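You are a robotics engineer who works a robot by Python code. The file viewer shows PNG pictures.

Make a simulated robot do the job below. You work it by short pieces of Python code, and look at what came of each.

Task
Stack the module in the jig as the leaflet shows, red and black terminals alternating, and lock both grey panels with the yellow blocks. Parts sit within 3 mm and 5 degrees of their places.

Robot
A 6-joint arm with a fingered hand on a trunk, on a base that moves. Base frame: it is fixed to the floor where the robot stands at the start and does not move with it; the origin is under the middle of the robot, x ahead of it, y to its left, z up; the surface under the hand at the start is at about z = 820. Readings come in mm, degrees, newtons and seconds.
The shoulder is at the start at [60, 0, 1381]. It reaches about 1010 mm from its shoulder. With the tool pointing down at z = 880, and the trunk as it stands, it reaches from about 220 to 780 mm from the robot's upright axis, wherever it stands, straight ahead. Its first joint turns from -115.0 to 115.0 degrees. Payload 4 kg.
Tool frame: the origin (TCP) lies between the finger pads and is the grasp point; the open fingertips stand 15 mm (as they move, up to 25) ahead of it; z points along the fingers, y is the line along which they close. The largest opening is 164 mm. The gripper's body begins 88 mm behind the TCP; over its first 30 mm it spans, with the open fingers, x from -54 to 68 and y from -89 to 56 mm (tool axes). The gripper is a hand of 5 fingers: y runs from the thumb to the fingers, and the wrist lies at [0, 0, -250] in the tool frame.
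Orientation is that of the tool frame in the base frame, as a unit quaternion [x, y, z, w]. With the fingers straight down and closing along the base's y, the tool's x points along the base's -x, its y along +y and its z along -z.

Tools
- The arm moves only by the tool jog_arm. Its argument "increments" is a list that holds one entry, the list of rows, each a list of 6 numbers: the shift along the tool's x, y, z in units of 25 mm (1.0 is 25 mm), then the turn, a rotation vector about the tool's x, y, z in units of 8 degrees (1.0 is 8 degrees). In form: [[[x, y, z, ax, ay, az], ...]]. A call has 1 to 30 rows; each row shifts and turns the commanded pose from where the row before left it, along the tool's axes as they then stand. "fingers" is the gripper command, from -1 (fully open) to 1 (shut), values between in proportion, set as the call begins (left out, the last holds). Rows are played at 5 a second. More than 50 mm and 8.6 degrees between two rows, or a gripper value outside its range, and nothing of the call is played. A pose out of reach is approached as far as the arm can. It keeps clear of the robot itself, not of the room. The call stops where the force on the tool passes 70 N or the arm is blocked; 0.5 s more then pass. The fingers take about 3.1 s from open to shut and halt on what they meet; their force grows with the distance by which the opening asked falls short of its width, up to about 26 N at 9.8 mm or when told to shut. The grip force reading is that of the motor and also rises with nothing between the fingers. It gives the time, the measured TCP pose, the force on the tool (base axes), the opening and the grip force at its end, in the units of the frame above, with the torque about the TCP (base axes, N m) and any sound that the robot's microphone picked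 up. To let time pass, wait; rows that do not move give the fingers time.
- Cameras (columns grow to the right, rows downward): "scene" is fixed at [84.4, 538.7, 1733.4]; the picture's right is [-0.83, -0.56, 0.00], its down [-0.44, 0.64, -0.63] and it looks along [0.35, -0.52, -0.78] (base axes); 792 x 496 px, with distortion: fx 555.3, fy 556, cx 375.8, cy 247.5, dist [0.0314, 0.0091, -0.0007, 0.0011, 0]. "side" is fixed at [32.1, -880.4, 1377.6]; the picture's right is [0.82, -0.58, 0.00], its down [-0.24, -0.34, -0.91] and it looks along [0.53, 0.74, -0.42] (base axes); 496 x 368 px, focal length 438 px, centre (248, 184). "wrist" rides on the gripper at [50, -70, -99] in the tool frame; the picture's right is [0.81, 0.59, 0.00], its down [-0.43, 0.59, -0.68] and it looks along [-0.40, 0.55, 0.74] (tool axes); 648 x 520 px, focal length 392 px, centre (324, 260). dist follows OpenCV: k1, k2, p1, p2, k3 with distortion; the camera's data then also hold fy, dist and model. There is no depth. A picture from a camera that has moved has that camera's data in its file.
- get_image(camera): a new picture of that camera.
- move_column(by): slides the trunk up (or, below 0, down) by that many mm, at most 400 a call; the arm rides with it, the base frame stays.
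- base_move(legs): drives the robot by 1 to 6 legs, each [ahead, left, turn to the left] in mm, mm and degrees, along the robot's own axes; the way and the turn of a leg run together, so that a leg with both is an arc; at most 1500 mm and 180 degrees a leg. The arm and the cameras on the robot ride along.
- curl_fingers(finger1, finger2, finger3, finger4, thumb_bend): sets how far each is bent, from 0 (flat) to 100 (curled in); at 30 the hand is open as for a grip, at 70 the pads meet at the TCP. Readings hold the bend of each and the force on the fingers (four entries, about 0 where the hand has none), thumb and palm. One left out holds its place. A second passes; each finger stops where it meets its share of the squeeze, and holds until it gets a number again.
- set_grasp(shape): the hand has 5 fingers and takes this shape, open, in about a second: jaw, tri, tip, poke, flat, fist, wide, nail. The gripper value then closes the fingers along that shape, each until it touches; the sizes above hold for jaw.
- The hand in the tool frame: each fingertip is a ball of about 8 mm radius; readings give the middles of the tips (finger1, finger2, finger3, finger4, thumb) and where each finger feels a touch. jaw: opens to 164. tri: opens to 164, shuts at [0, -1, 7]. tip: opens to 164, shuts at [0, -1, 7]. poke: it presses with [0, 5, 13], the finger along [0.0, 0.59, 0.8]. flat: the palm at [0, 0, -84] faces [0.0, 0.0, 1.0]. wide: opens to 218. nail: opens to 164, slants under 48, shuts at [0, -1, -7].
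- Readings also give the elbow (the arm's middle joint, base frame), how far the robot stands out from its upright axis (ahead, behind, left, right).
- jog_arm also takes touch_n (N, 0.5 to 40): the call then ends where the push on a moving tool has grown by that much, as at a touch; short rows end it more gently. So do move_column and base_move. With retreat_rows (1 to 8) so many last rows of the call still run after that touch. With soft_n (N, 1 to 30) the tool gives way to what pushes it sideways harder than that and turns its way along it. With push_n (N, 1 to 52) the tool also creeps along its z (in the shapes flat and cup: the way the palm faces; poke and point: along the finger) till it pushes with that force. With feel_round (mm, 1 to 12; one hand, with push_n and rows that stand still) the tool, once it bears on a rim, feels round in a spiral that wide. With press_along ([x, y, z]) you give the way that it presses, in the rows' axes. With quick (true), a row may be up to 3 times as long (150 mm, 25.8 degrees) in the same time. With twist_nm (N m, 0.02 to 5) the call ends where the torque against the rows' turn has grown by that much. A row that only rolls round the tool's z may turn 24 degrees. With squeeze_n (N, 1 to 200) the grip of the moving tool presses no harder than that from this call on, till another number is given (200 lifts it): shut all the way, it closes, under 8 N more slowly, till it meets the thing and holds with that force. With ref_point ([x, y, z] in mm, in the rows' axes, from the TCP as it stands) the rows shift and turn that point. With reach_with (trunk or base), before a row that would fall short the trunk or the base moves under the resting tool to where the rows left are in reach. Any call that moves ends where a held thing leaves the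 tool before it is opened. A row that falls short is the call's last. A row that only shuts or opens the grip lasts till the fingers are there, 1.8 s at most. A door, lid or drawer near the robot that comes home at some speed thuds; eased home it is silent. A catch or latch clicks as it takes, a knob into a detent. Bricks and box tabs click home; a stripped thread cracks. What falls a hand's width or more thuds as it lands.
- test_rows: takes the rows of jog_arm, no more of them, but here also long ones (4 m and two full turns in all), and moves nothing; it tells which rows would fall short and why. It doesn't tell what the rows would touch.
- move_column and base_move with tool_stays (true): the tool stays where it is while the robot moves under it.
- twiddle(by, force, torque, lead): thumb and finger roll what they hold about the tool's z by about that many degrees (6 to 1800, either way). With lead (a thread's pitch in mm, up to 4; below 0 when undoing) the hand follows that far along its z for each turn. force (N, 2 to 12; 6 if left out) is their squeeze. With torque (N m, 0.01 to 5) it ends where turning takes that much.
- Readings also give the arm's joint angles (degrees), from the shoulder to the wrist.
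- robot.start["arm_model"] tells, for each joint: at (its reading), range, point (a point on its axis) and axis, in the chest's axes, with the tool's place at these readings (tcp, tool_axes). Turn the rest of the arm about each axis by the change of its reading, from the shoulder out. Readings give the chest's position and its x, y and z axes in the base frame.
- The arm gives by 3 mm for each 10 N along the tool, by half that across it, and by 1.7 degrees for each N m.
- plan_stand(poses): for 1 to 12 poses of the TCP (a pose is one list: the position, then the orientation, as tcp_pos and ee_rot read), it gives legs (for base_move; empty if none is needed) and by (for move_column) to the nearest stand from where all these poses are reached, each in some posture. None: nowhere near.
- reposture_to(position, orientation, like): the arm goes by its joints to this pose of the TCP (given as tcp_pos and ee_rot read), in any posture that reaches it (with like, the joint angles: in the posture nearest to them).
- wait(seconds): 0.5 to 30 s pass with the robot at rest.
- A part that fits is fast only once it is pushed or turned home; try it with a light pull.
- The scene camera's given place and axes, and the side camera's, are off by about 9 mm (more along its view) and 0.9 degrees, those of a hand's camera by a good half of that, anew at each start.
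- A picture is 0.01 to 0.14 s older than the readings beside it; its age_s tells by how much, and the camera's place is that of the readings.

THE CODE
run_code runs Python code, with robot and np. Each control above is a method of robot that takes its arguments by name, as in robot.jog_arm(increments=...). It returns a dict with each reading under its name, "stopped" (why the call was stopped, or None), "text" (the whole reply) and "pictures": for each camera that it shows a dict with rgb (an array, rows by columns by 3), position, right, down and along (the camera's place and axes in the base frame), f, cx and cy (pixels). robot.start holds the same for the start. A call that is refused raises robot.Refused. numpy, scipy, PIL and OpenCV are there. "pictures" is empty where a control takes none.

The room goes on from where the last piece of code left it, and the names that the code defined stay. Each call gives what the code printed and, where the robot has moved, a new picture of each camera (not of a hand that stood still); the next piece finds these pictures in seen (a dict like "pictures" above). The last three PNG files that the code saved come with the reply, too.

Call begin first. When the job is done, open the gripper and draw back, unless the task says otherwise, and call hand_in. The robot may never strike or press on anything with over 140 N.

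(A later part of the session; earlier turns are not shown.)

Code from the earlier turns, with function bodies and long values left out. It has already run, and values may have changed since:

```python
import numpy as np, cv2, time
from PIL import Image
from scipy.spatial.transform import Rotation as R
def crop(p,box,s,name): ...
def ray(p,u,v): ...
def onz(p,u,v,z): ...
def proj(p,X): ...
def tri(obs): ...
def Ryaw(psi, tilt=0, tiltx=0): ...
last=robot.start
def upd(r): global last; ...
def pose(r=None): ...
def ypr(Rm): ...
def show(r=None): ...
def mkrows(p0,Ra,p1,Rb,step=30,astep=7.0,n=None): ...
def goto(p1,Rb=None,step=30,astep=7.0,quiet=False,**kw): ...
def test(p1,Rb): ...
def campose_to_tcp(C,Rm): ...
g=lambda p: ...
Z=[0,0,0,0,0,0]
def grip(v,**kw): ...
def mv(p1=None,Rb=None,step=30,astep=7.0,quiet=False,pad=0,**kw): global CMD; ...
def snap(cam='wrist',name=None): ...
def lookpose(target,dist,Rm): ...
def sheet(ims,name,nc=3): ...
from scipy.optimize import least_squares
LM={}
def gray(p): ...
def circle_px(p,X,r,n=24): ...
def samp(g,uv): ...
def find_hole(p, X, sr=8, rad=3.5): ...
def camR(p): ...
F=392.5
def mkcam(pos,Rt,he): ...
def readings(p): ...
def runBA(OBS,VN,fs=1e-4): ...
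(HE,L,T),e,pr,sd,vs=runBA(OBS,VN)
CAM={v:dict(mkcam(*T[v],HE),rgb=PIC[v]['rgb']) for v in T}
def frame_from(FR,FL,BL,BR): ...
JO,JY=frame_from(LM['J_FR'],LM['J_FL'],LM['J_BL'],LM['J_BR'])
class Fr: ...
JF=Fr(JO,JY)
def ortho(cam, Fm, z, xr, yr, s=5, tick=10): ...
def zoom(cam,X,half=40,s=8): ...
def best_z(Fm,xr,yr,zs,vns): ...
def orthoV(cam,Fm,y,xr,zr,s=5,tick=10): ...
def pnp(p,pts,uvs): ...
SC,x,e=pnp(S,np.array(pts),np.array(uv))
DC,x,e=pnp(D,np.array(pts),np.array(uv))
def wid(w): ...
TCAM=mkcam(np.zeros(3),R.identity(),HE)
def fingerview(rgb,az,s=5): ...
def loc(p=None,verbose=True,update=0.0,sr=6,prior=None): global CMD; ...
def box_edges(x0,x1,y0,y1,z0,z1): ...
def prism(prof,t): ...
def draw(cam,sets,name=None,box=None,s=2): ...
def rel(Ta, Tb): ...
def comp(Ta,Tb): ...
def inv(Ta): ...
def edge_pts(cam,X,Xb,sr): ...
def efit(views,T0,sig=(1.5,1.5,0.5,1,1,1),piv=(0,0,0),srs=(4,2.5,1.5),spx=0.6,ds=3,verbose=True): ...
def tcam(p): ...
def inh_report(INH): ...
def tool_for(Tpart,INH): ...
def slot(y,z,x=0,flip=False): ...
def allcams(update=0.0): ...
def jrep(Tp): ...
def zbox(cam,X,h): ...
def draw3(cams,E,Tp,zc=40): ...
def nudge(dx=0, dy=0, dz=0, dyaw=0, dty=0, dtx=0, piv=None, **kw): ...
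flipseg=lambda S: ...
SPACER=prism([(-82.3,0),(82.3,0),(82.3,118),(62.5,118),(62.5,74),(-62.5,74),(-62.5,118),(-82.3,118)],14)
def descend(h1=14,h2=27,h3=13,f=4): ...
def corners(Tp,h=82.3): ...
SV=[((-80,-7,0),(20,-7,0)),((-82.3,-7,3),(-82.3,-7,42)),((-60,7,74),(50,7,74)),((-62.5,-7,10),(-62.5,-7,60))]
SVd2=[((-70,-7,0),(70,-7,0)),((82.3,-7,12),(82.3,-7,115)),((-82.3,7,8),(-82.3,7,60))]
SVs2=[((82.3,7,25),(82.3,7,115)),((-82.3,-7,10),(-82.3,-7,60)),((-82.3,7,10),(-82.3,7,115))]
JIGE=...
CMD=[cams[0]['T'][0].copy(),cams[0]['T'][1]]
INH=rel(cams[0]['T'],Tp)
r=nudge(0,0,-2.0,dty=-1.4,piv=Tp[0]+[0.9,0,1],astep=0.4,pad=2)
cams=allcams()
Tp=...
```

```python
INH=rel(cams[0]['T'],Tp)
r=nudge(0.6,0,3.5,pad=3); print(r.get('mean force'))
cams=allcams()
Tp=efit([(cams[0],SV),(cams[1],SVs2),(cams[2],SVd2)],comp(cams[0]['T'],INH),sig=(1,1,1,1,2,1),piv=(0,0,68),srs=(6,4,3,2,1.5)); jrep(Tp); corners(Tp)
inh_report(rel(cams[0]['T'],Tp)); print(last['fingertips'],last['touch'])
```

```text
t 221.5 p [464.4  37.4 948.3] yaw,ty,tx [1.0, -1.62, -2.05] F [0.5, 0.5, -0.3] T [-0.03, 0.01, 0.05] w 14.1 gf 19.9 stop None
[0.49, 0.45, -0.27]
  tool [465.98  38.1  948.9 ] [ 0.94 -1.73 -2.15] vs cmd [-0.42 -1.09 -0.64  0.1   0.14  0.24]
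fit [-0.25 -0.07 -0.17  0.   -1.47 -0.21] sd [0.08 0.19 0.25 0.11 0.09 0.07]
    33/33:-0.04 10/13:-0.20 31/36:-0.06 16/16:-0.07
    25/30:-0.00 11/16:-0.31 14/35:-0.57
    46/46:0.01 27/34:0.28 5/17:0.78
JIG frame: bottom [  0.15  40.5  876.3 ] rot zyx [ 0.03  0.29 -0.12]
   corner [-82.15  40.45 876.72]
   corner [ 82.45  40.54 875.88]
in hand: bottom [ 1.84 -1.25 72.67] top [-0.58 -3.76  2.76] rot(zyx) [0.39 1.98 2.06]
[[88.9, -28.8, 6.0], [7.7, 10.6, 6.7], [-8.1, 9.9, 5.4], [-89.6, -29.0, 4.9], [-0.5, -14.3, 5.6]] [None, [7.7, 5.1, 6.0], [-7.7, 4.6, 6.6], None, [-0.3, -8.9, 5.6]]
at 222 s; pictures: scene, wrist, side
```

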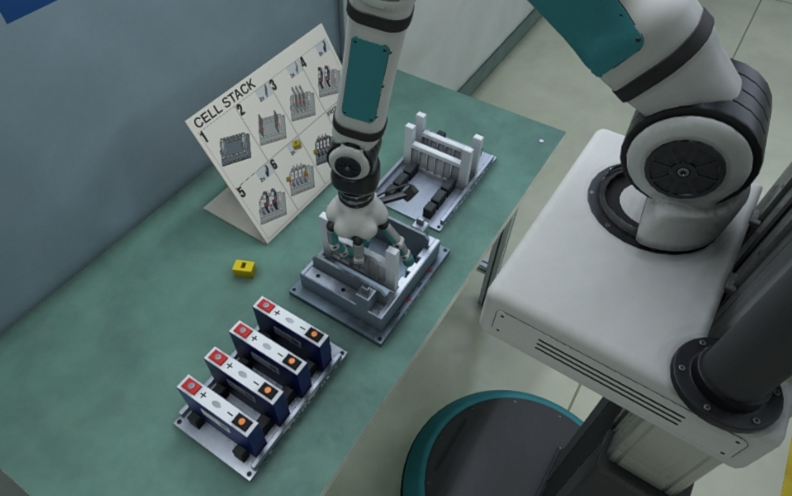

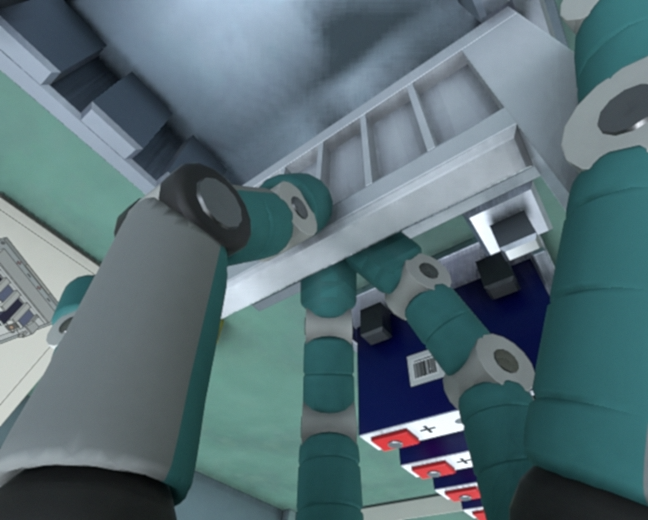

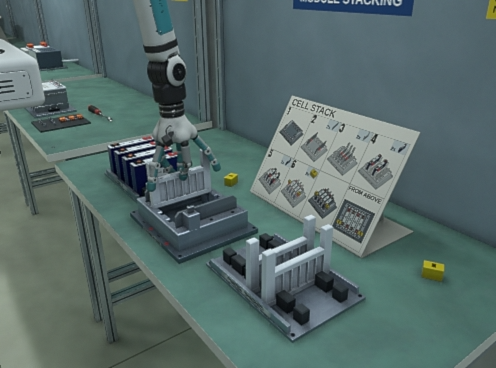

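```python
def visible(X,C,boxes,eps=0.6):
    # X points, C camera, boxes (lo,hi) all in one frame
    d=C-X; ok=np.ones(len(X),bool)
    with np.errstate(divide='ignore',invalid='ignore'):
        for lo,hi in boxes:
            t1=(np.array(lo)+eps-X)/d; t2=(np.array(hi)-eps-X)/d
            tn=np.minimum(t1,t2).max(1); tf=np.maximum(t1,t2).min(1)
            ok&=~((tf>np.maximum(tn,0))&(tn<1))
    return ok
def bx(x0,x1,y0,y1,z0,z1): return ([min(x0,x1),min(y0,y1),z0],[max(x0,x1),max(y0,y1),z1])
JB=[]
for sx in(-1,1):
    for k in(-1.5,-.5,.5,1.5): JB.append(bx(sx*74.7,sx*85,k*41.9-13.25,k*41.9+13.25,830,877.5))
    JB.append(bx(sx*83,sx*93.5,-110,110,830,877.5))
    JB.append(bx(-85,85,sx*83.2,sx*110,830,877.5))
    JB.append(bx(-66,-38,sx*83.2,sx*110,870,913.5))
    JB.append(bx(-59,-45,sx*93,sx*101,910,926))
def jig_segs(q):
    a,b,pit,c,zc,px0,px1,py,pz,ox,oy=q
    S=[]
    for sx in(-1,1):
        for k in(-1.5,-.5,.5,1.5):
            yc=k*pit
            S.append(('tb',(sx*a,yc-b+2,833.5),(sx*a,yc+b-2,833.5)))
            for sy in(-1,1): S.append(('tv',(sx*a,yc+sy*b,836),(sx*a,yc+sy*b,872)))
        S.append(('wo',(sx*c,-106,zc),(sx*c,106,zc)))
        S.append(('pl',(sx*ox,-130,833.2),(sx*ox,130,833.2)))
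        S.append(('pl',(-105,sx*oy,833.2),(105,sx*oy,833.2)))
        for x in(px0,px1): S.append(('pv',(x,sx*py,882),(x,sx*py,910)))
        S.append(('we',(-30,sx*py,zc),(90,sx*py,zc)))
    return S
q0=np.array([74.7,13.25,41.9,93.5,877.3,-66,-38,110,913.5,109,134.])
def sample(S,ns=None):
    A=[];B=[];I=[];N=[]
    for j,(t,a,b) in enumerate(S):
        a=np.array(a,float);b=np.array(b,float);n=ns[j] if ns else max(2,int(np.linalg.norm(b-a)/3));N.append(n)
        P=np.linspace(a,b,n);A.append(P);B.append(P+(b-a)/np.linalg.norm(b-a));I+=[t]*n
    return np.vstack(A),np.vstack(B),np.array(I),N
A,B,I,NS=sample(jig_segs(q0))
q=q0.copy()
for sr in(3,2,1.5):
    A,B,I,_=sample(jig_segs(q),NS); M={}
    for v in['jig1']+['v%d'%i for i in range(8)]:
        c=CAM[v]; m=edge_pts(c,JF.w(A),JF.w(B),sr); M[v]=(m[0],m[1],m[2]&visible(A,JF.l(c['position']),JB))
    def er(q):
        A=sample(jig_segs(q),NS)[0]
        return np.array([((proj(CAM[v],JF.w(A))-m[0])*m[1]).sum(1)*m[2] for v,m in M.items()])
    q=least_squares(lambda q:np.concatenate([er(q).ravel(),(q-q0)*0.2]),q,loss='cauchy',f_scale=0.3).x
    print(q)
e=er(q); ok=np.array([m[2] for m in M.values()])
for t in np.unique(I):
    k=ok&(I==t)[None]; print(t,k.sum(),np.percentile(abs(e[k]),[50,75,90]))
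QJ=q
```

```text
[ 74.46  13.63  41.84  93.15 877.58 -66.63 -37.8  109.32 913.5  109.24 134.11]
[ 74.46  13.64  41.86  93.16 877.57 -66.54 -37.72 109.3  913.5  109.24 134.11]
[ 74.46  13.64  41.86  93.16 877.57 -66.53 -37.7  109.3  913.5  109.24 134.11]
pl 1520 [0.25 0.43 0.73]
pv 153 [0.7  1.11 1.48]
tb 331 [0.21 0.31 0.42]
tv 1292 [0.24 0.41 0.91]
we 706 [0.13 0.23 0.34]
wo 1260 [0.1  0.18 0.25]
at 222 s; pictures: none, as the robot has not moved
```

```python
JA,JBb,JI,_=sample([s for s in jig_segs(QJ) if s[0]!='pv'])
PLACED=[bx(-82,82,76.6,82.6,833,911.6),bx(-82,82,-76.6,-82.6,833,911.6)]
def spacer_boxes(y,z=833.6): return [bx(-82.3,82.3,y-7,y+7,z,z+74),bx(-82.3,-62.5,y-7,y+7,z,z+118),bx(82.3,62.5,y-7,y+7,z,z+118)]
def cell_boxes(y,z=833.6): return [bx(-74,74,y-13.3,y+13.3,z,z+98)]
def finger_mask(tips):
    m=np.zeros((520,648),np.uint8)
    for t,az in zip(tips,(-18,54,126,198,-90)):
        r=np.hypot(t[0],t[1]); u=np.array([np.cos(np.radians(az)),np.sin(np.radians(az)),0])
        k=[10,34,60,90,120]
        P=[45*u+[0,0,-88],np.interp(r,k,[43,62,72,78,85])*u+[0,0,np.interp(r,k,[-36,-39,-43,-47,-53])],np.interp(r,k,[23,46,68,90,106])*u+[0,0,np.interp(r,k,[-9,-9,-11,-13,-27])],np.array(t)]
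        for a,b in zip(P[:-1],P[1:]):
            for X in np.linspace(a,b,12):
                d=np.linalg.norm(X-TCAM['position']); dz=(X-TCAM['position'])@TCAM['along']
                if dz>8: cv2.circle(m,tuple(int(v) for v in proj(TCAM,X)[0]),int(F*13/dz*(d/dz)**.5)+2,1,-1)
    return m
def loc2(p=None,held=None,update=0.0,verbose=True,dbg=None):
    global CMD
    p=p or snap('wrist')
    c0=loc(p,verbose=False)
    rd=readings(p); pc,Rc=p['cmd']
    pri=[(rd[0][0],rd[0][1],1.0,0.2),(rd[1][0]-rd[1][1].apply([0.9,0.4,0]),rd[1][1],1.0,0.2),(pc,Rc,1.0,0.2)]
    def Tx(x): return pc+x[:3],R.from_rotvec(np.radians(x[3:]))*Rc
    def prres(x):
        a,b=Tx(x)
        return np.concatenate([np.concatenate([(a-pp)/s1,np.degrees((b*RR.inv()).as_rotvec())/s2]) for pp,RR,s1,s2 in pri])
    x=np.concatenate([c0['T'][0]-pc,np.degrees((c0['T'][1]*Rc.inv()).as_rotvec())])
    fm=finger_mask(last['fingertips'])
    Aw,Bw=JF.w(JA),JF.w(JBb)
    vis=visible(JA,JF.l(c0['position']),JB+PLACED)&((Aw-c0['position'])@c0['along']>30)
    if held is not None:
        Th=comp(c0['T'],held[0]); f=lambda X:Th[1].inv().apply(X-Th[0])
        vis&=visible(f(Aw),f(c0['position']),held[1],eps=-2)
    uv=proj(c0,Aw); ins=(uv[:,0]>3)&(uv[:,1]>3)&(uv[:,0]<645)&(uv[:,1]<517)
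    vis&=ins; vis[vis]&=fm[uv[vis,1].astype(int),uv[vis,0].astype(int)]==0
    Aw,Bw=Aw[vis],Bw[vis]
    ob=[]
    for l,X in LM.items():
        f=find_hole(c0,X,sr=1.5)
        if f and 3.4<f[2]<4.4 and f[1]>0.22: ob.append((l,X,f[0]))
    Xs=np.array([o[1] for o in ob]).reshape(-1,3);U=np.array([o[2] for o in ob]).reshape(-1,2)
    for sr in(4,2.5,1.5):
        cam=dict(mkcam(*Tx(x),HE),rgb=p['rgb'])
        m=edge_pts(cam,Aw,Bw,sr) if len(Aw) else None
        def er(x): return ((proj(mkcam(*Tx(x),HE),Aw)-m[0])*m[1]).sum(1)*m[2] if m else np.zeros(0)
        def res(x):
            e=er(x); c=sr/3; out=[np.sign(e)*np.sqrt(np.log1p((e/c)**2))*c/1.0,prres(x)]
            if len(ob):
                h=(proj(mkcam(*Tx(x),HE),Xs)-U)/0.2; n=np.linalg.norm(h,axis=1,keepdims=True)
                out.append((h*np.sqrt(np.log1p(n**2/4)*4/(n**2+1e-9))).ravel())
            return np.concatenate(out)
        s=least_squares(res,x); x=s.x
    a,b=Tx(x); cam=dict(mkcam(a,b,HE),rgb=p['rgb'],T=(a,b))
    if verbose:
        e=er(x)
        print('loc2',[o[0] for o in ob],'edges',len(Aw),'inl',int(((abs(e)<0.6)&m[2]).sum()) if m else 0,'sd',np.sqrt(np.diag(np.linalg.inv(s.jac.T@s.jac)))[:3])
        print('  tool',a,np.round(ypr(b),2),'vs cmd',x)
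    if dbg:
        im=draw(cam,[]); 
        for q_,k in zip(proj(cam,Aw),abs(er(x))<0.6): cv2.circle(im,(int(q_[0]*2),int(q_[1]*2)),1,(255,255,0) if k else (255,0,0),-1)
        im[np.kron(fm,np.ones((2,2)))>0]//=2
        Image.fromarray(im).save(dbg)
    if update: CMD=[CMD[0]+update*x[:3],R.from_rotvec(np.radians(x[3:])*update)*CMD[1]]
    return cam
def allcams(update=0.0,held=None,dbg=None):
    cam=loc2(held=held,update=update,dbg=dbg)
    return cam,dict(SC,rgb=snap('scene')['rgb']),dict(DC,rgb=snap('side')['rgb'])
SB=spacer_boxes(0,0)
INH=rel(cams[0]['T'],Tp)
cams=allcams(held=(INH,SB),dbg='a.png')
Tp=efit([(cams[0],SV),(cams[1],SVs2),(cams[2],SVd2)],comp(cams[0]['T'],INH),sig=(1,1,1,1,2,1),piv=(0,0,68),srs=(3,2,1.5)); jrep(Tp); corners(Tp)
Tp1=efit([(cams[0],SV)],Tp,sig=(1,1,0.3,1,0.4,1),piv=(0,0,68),srs=(3,2,1.5)); jrep(Tp1); corners(Tp1)
```

```text
loc2 [] edges 112 inl 81 sd [0.29 0.22 0.23]
  tool [464.96  38.76 948.52] [ 1.03 -1.67 -2.13] vs cmd [-1.44 -0.43 -1.02  0.12  0.21  0.33]
fit [ 0.03 -0.03  0.03 -0.02  0.02 -0.03] sd [0.08 0.18 0.24 0.1  0.1  0.07]
    33/33:-0.01 12/13:-0.19 31/36:-0.04 16/16:-0.00
    27/30:0.06 10/16:0.12 25/35:-0.36
    46/46:0.01 29/34:-0.18 17/17:0.30
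JIG frame: bottom [ -0.93  41.16 875.95] rot zyx [ 0.09  0.37 -0.12]
   corner [-83.23  41.04 876.49]
   corner [ 81.37  41.29 875.41]
fit [-0.02  0.04 -0.06 -0.03 -0.01 -0.03] sd [0.08 0.2  0.27 0.11 0.1  0.08]
    33/33:0.00 12/13:-0.12 31/36:-0.04 16/16:-0.00
JIG frame: bottom [ -0.93  41.17 875.89] rot zyx [ 0.06  0.36 -0.14]
   corner [-83.22  41.08 876.41]
   corner [ 81.37  41.26 875.37]
at 222 s; pictures: a.png
```

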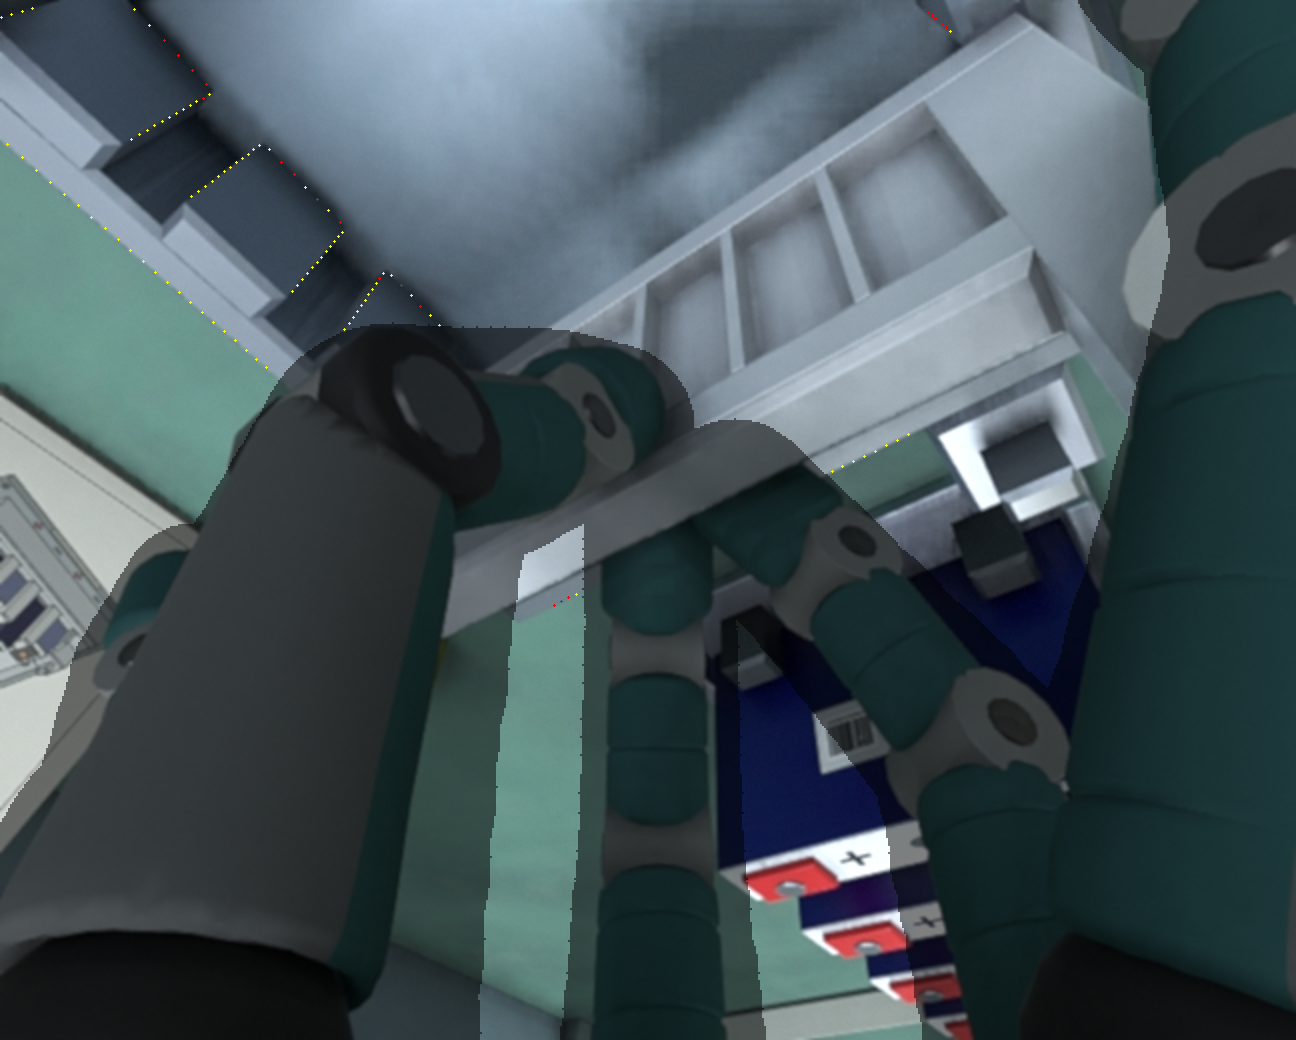

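```python
INH=rel(cams[0]['T'],Tp)
r=nudge(1.2,0.8,0.5,dty=-0.3,piv=Tp[0],pad=3); print(r.get('mean force'))
cams=allcams(held=(INH,SB))
Tp=efit([(cams[0],SV),(cams[1],SVs2),(cams[2],SVd2)],comp(cams[0]['T'],INH),sig=(1,1,1,1,2,1),piv=(0,0,68),srs=(3,2,1.5),verbose=False); jrep(Tp); corners(Tp)
b=JF.l(Tp[0])
if abs(b[0])<0.5 and abs(b[1]-41.86)<0.5:
    r=descend(10,27,12)
    cam=loc2(held=(INH,SB))
```

```text
t 222.4 p [466.4  38.9 949.7] yaw,ty,tx [1.11, -2.08, -1.81] F [-0.1, 0.1, -0.2] T [0.01, -0.01, 0.03] w 14.1 gf 19.6 stop None
[0.45, -0.02, -0.72]
loc2 [] edges 96 inl 69 sd [0.27 0.22 0.34]
  tool [465.76  39.41 949.28] [ 0.9  -2.02 -1.94] vs cmd [-1.43 -0.6  -0.77  0.3   0.15  0.21]
JIG frame: bottom [  1.39  41.81 876.9 ] rot zyx [-0.26 -0.91 -0.06]
   corner [-80.9   42.18 875.6 ]
   corner [ 83.68  41.43 878.21]
at 222 s; pictures: scene, wrist, side
```

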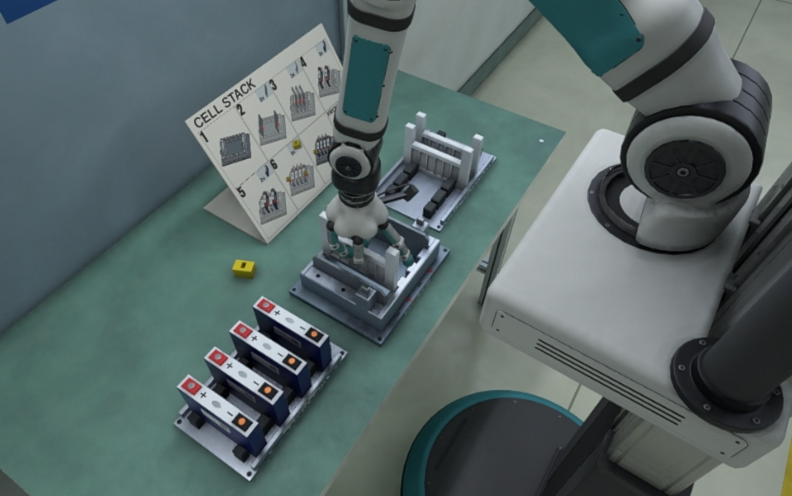

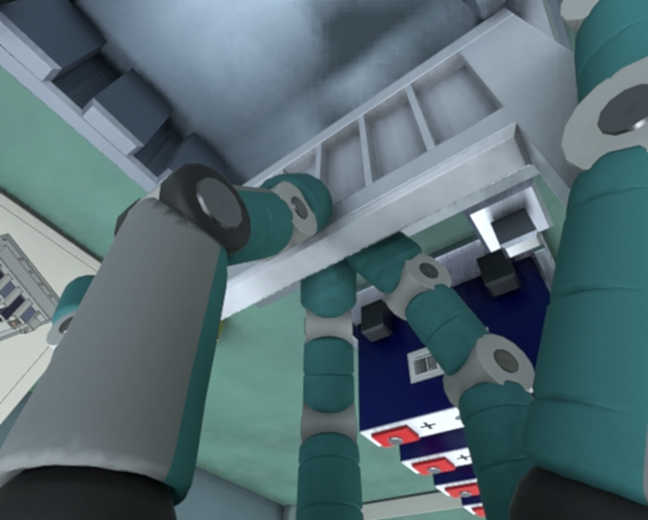

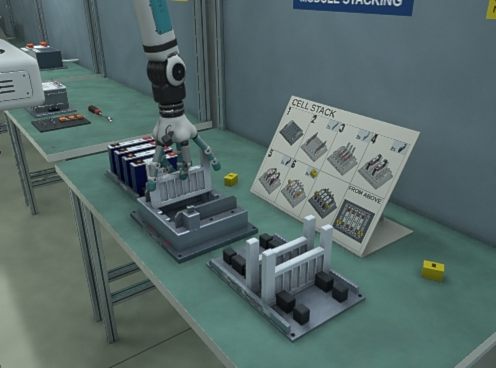

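```python
INH=rel(cams[0]['T'],Tp)
r=nudge(-1.2,0.05,0,dyaw=0.25,dty=0.5,piv=Tp[0],pad=3); print(r.get('mean force'))
cams=allcams(held=(INH,SB))
Tp=efit([(cams[0],SV),(cams[1],SVs2),(cams[2],SVd2)],comp(cams[0]['T'],INH),sig=(1,1,1,1,2,1),piv=(0,0,68),srs=(3,2,1.5),verbose=False); jrep(Tp); corners(Tp)
b=JF.l(Tp[0])
if abs(b[0])<0.5 and abs(b[1]-41.86)<0.5:
    r=descend(10,27,12)
    cam=loc2(held=(INH,SB))
```

```text
t 223.3 p [466.4  39.1 949.7] yaw,ty,tx [1.0, -1.62, -2.05] F [-1.0, -0.5, -1.4] T [0.02, -0.03, 0.03] w 14.1 gf 20.0 stop None
[-0.17, 0.02, -0.79]
loc2 [] edges 96 inl 73 sd [0.28 0.22 0.34]
  tool [465.75  39.44 949.38] [ 0.96 -1.53 -2.17] vs cmd [-0.86 -0.61 -0.67  0.08  0.15  0.  ]
JIG frame: bottom [  0.72  41.56 876.89] rot zyx [-0.25 -0.38 -0.36]
   corner [-81.57  41.91 876.33]
   corner [ 83.02  41.21 877.44]
at 223 s; pictures: scene, wrist, side
```

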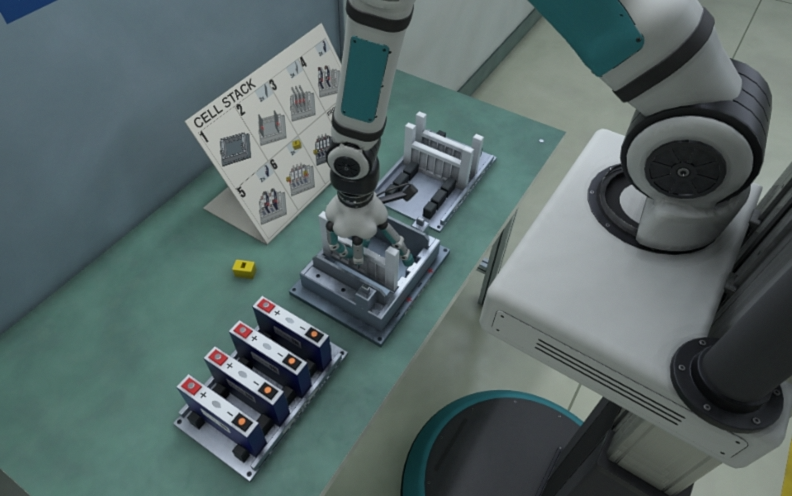

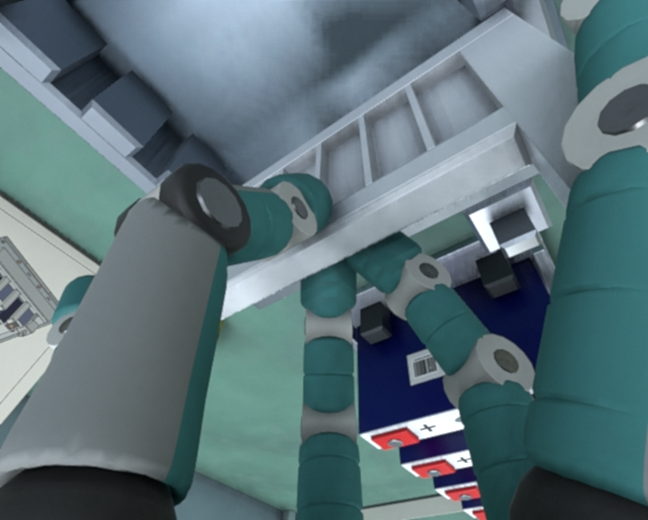

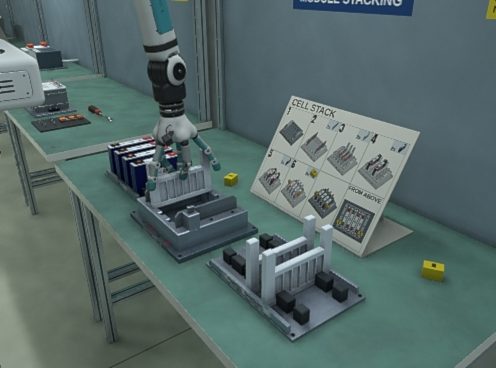

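```python
INH=rel(cams[0]['T'],Tp)
r=nudge(-0.4,0.3,0,dyaw=0.2,piv=Tp[0])
r=descend(10,27,12)
cams=allcams(held=(INH,SB))
Tp=efit([(cams[0],SV),(cams[1],SVs2),(cams[2],SVd2)],comp(cams[0]['T'],INH),sig=(1,1,1,1,2,1),piv=(0,0,68),srs=(6,4,3,2,1.5),verbose=False); jrep(Tp); corners(Tp)
```

```text
t 223.7 p [465.   39.4 949.8] yaw,ty,tx [1.0, -1.62, -2.05] F [0.2, -0.9, -0.5] T [0.0, -0.01, -0.02] w 14.1 gf 19.9 stop None
t 225.3 p [465.   39.  939.7] yaw,ty,tx [1.0, -1.62, -2.05] F [0.5, 1.0, -0.7] T [0.03, -0.01, -0.02] w 14.4 gf 20.0 stop None
[0.1, 0.23, -0.77]
t 227.7 p [465.8  39.1 917. ] yaw,ty,tx [1.0, -1.62, -2.05] F [0.2, -2.2, 0.1] T [0.04, 0.01, 0.02] w 14.8 gf 20.2 stop stopped in row 9: the force on the tool changed by as much as was asked; the commanded pose now lies on the row's line, as far along as the tool got
None
loc2 [] edges 74 inl 61 sd [0.27 0.19 0.27]
  tool [465.17  39.36 917.05] [ 1.03 -1.59 -2.07] vs cmd [-0.63  0.26  0.05 -0.02  0.04  0.03]
JIG frame: bottom [ -0.4   41.55 844.34] rot zyx [ 0.15  0.02 -0.53]
   corner [-82.7   41.34 844.38]
   corner [ 81.9   41.76 844.31]
at 228 s; pictures: scene, wrist, side
```

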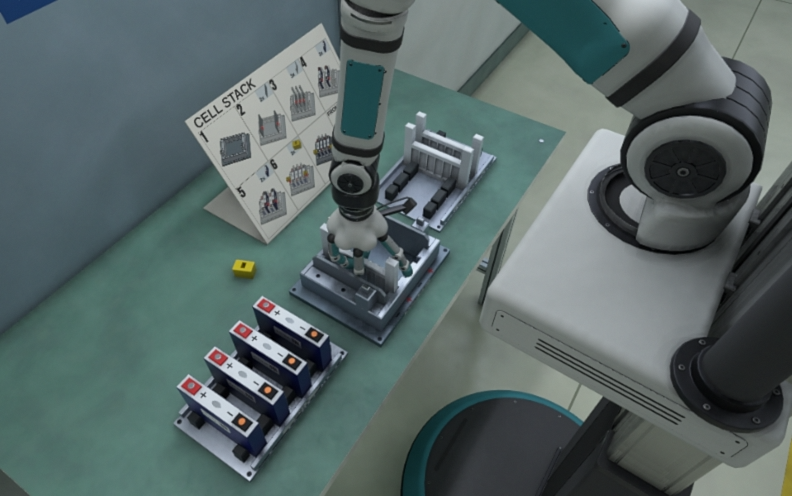

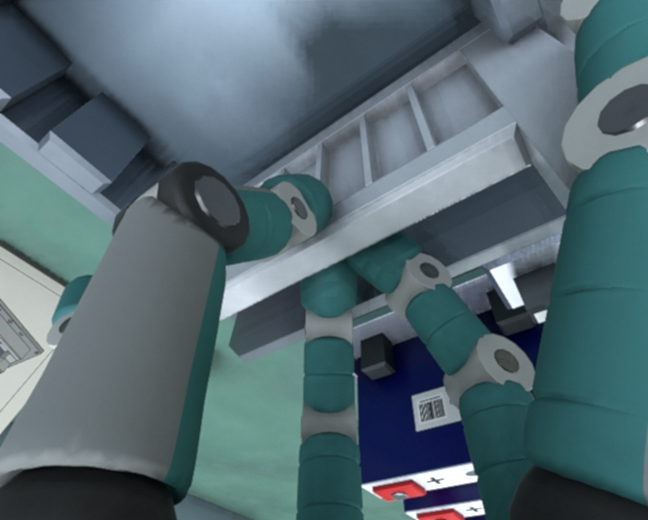

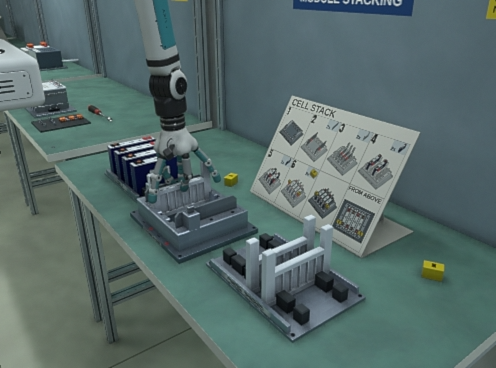

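```python
CMD=[cams[0]['T'][0].copy(),cams[0]['T'][1]]
r=nudge(0.2,-0.9,0,pad=3); print(r.get('mean force'))
r=nudge(dz=-14,step=1.5,pad=2,touch_n=6)
cams=allcams(held=(INH,SB))
Tp=efit([(cams[0],SV),(cams[1],SVs2),(cams[2],SVd2)],comp(cams[0]['T'],INH),sig=(1,1,1,1,2,1),piv=(0,0,68),srs=(6,4,3,2,1.5),verbose=False); jrep(Tp); corners(Tp)
```

```text
t 228.5 p [464.5  39.  918.7] yaw,ty,tx [1.0, -1.62, -2.16] F [-0.3, 0.3, -0.8] T [0.03, -0.02, -0.04] w 14.8 gf 19.8 stop None
[1.13, -0.04, -1.03]
t 230.8 p [464.8  37.4 909.6] yaw,ty,tx [1.23, -1.51, -2.05] F [2.6, -2.2, 1.6] T [0.07, 0.01, 0.04] w 14.8 gf 20.2 stop stopped in row 9: the force on the tool changed by as much as was asked; the commanded pose now lies on the row's line, as far along as the tool got
loc2 [] edges 68 inl 50 sd [0.31 0.19 0.3 ]
  tool [464.84  38.5  908.58] [ 1.22 -1.49 -2.  ] vs cmd [ 0.04  1.1  -1.02  0.05  0.02 -0.01]
JIG frame: bottom [ -0.35  41.44 835.95] rot zyx [ 0.17 -0.17  0.14]
   corner [-82.65  41.19 835.7 ]
   corner [ 81.95  41.69 836.2 ]
at 231 s; pictures: scene, wrist, side
```

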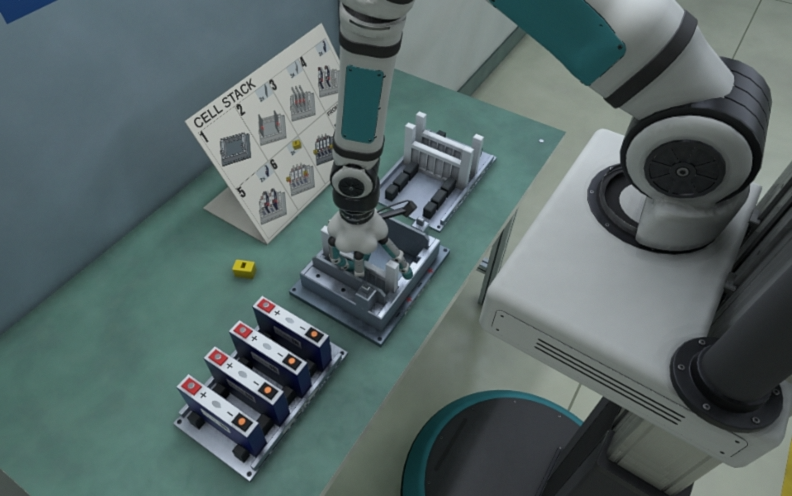

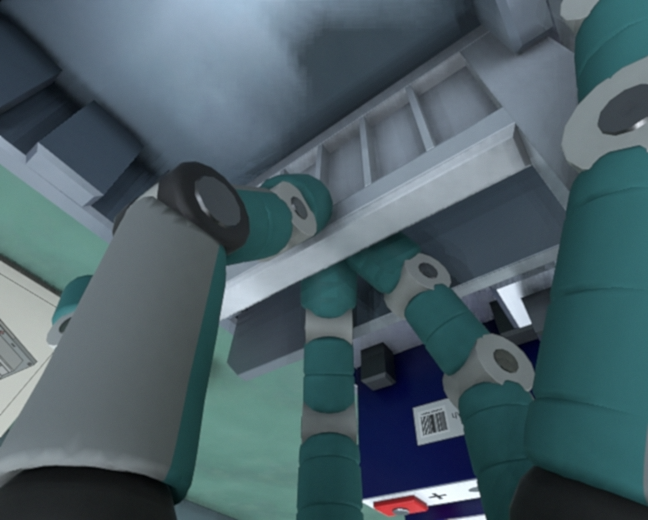

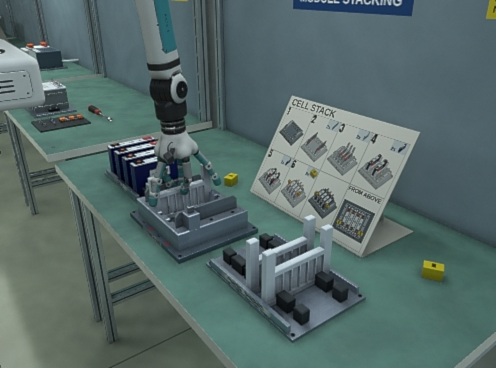

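```python
print(last['touch'],last['finger forces'])
CMD=[cams[0]['T'][0].copy(),cams[0]['T'][1]]
r=nudge(0.4,-0.8,0)
r=nudge(dz=-2.5,step=1,pad=2,touch_n=5); print(r.get('mean force'),r['touch'])
r=grip(wid(21)); r=upd(robot.jog_arm(increments=[[Z]*2])); print(r['width'],r['touch'],r['mean force'])
r=nudge(dz=22,step=5,touch_n=6)
r=mv(JF.w([0,43,1000]),Ryaw(JY),step=15,pad=1)
cams=allcams(0.7)
Tp=efit([(cams[0],[((-70,-7,0),(30,-7,0)),((-60,7,74),(10,7,74)),((-82.3,-7,50),(-82.3,-7,115))]),(cams[2],SVd2+[((-60,7,74),(60,7,74))]),(cams[1],SVs2+[((-60,-7,74),(60,-7,74))])],slot(41.86,833.6),sig=(1,1,2,1,1,1),piv=(0,0,0),srs=(3,2,1.5)); jrep(Tp)
draw3(cams,SPACER,slot(41.86,833.6),50)
```

```text
[None, [8.6, 5.2, 5.7], [-7.9, 5.4, 6.3], None, [0.7, -9.0, 4.4]] [0.0, 16.6, 11.6, 0.0, 23.8, 0.1]
t 231.2 p [464.8  37.4 909.6] yaw,ty,tx [1.23, -1.51, -2.05] F [3.0, -2.0, 0.9] T [0.08, 0.03, 0.02] w 14.8 gf 19.8 stop None
t 232.4 p [465.7  37.4 907.4] yaw,ty,tx [1.24, -1.39, -1.82] F [3.9, -2.2, 4.0] T [0.17, 0.06, 0.03] w 14.8 gf 20.2 stop None
[2.69, -2.47, 3.84] [None, [7.7, 4.9, 6.1], [-8.2, 4.9, 6.6], None, [0.3, -8.9, 5.9]]
19.4 [None, [20.1, 33.5, -7.5], [-20.4, 34.8, -6.6], None, [0.0, -8.7, 5.6]] [2.33, -5.92, 2.59]
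t 236.5 p [465.1  37.5 929.7] yaw,ty,tx [1.24, -1.4, -2.05] F [-0.2, 0.8, -0.8] T [0.0, -0.01, 0.01] w 20.9 gf 0.1 stop None
t 238.1 p [ 465.6   36.8 1000.7] yaw,ty,tx [1.49, -0.11, 0.0] F [0.4, 0.4, -1.0] T [0.0, 0.02, -0.01] w 20.8 gf 0.1 stop None
loc2 ['C_FR'] edges 202 inl 132 sd [0.28 0.24 0.15]
  tool [ 465.41   36.6  1001.05] [ 1.51 -0.03 -0.07] vs cmd [-0.74  0.    1.05 -0.07 -0.03  0.15]
fit [-0.99  0.58 -0.32  0.18  0.07  0.07] sd [0.34 0.09 0.26 0.08 0.22 0.11]
    29/33:0.00 23/23:-0.04 10/21:0.02
    12/46:0.24 21/34:-0.44 8/17:-0.03 15/40:0.62
    21/30:0.02 6/16:-0.14 24/35:-0.34 38/40:0.22
JIG frame: bottom [ -0.99  42.44 833.28] rot zyx [0.07 0.07 0.18]
at 238 s; pictures: scene, wrist, side, a.png, b.png
```

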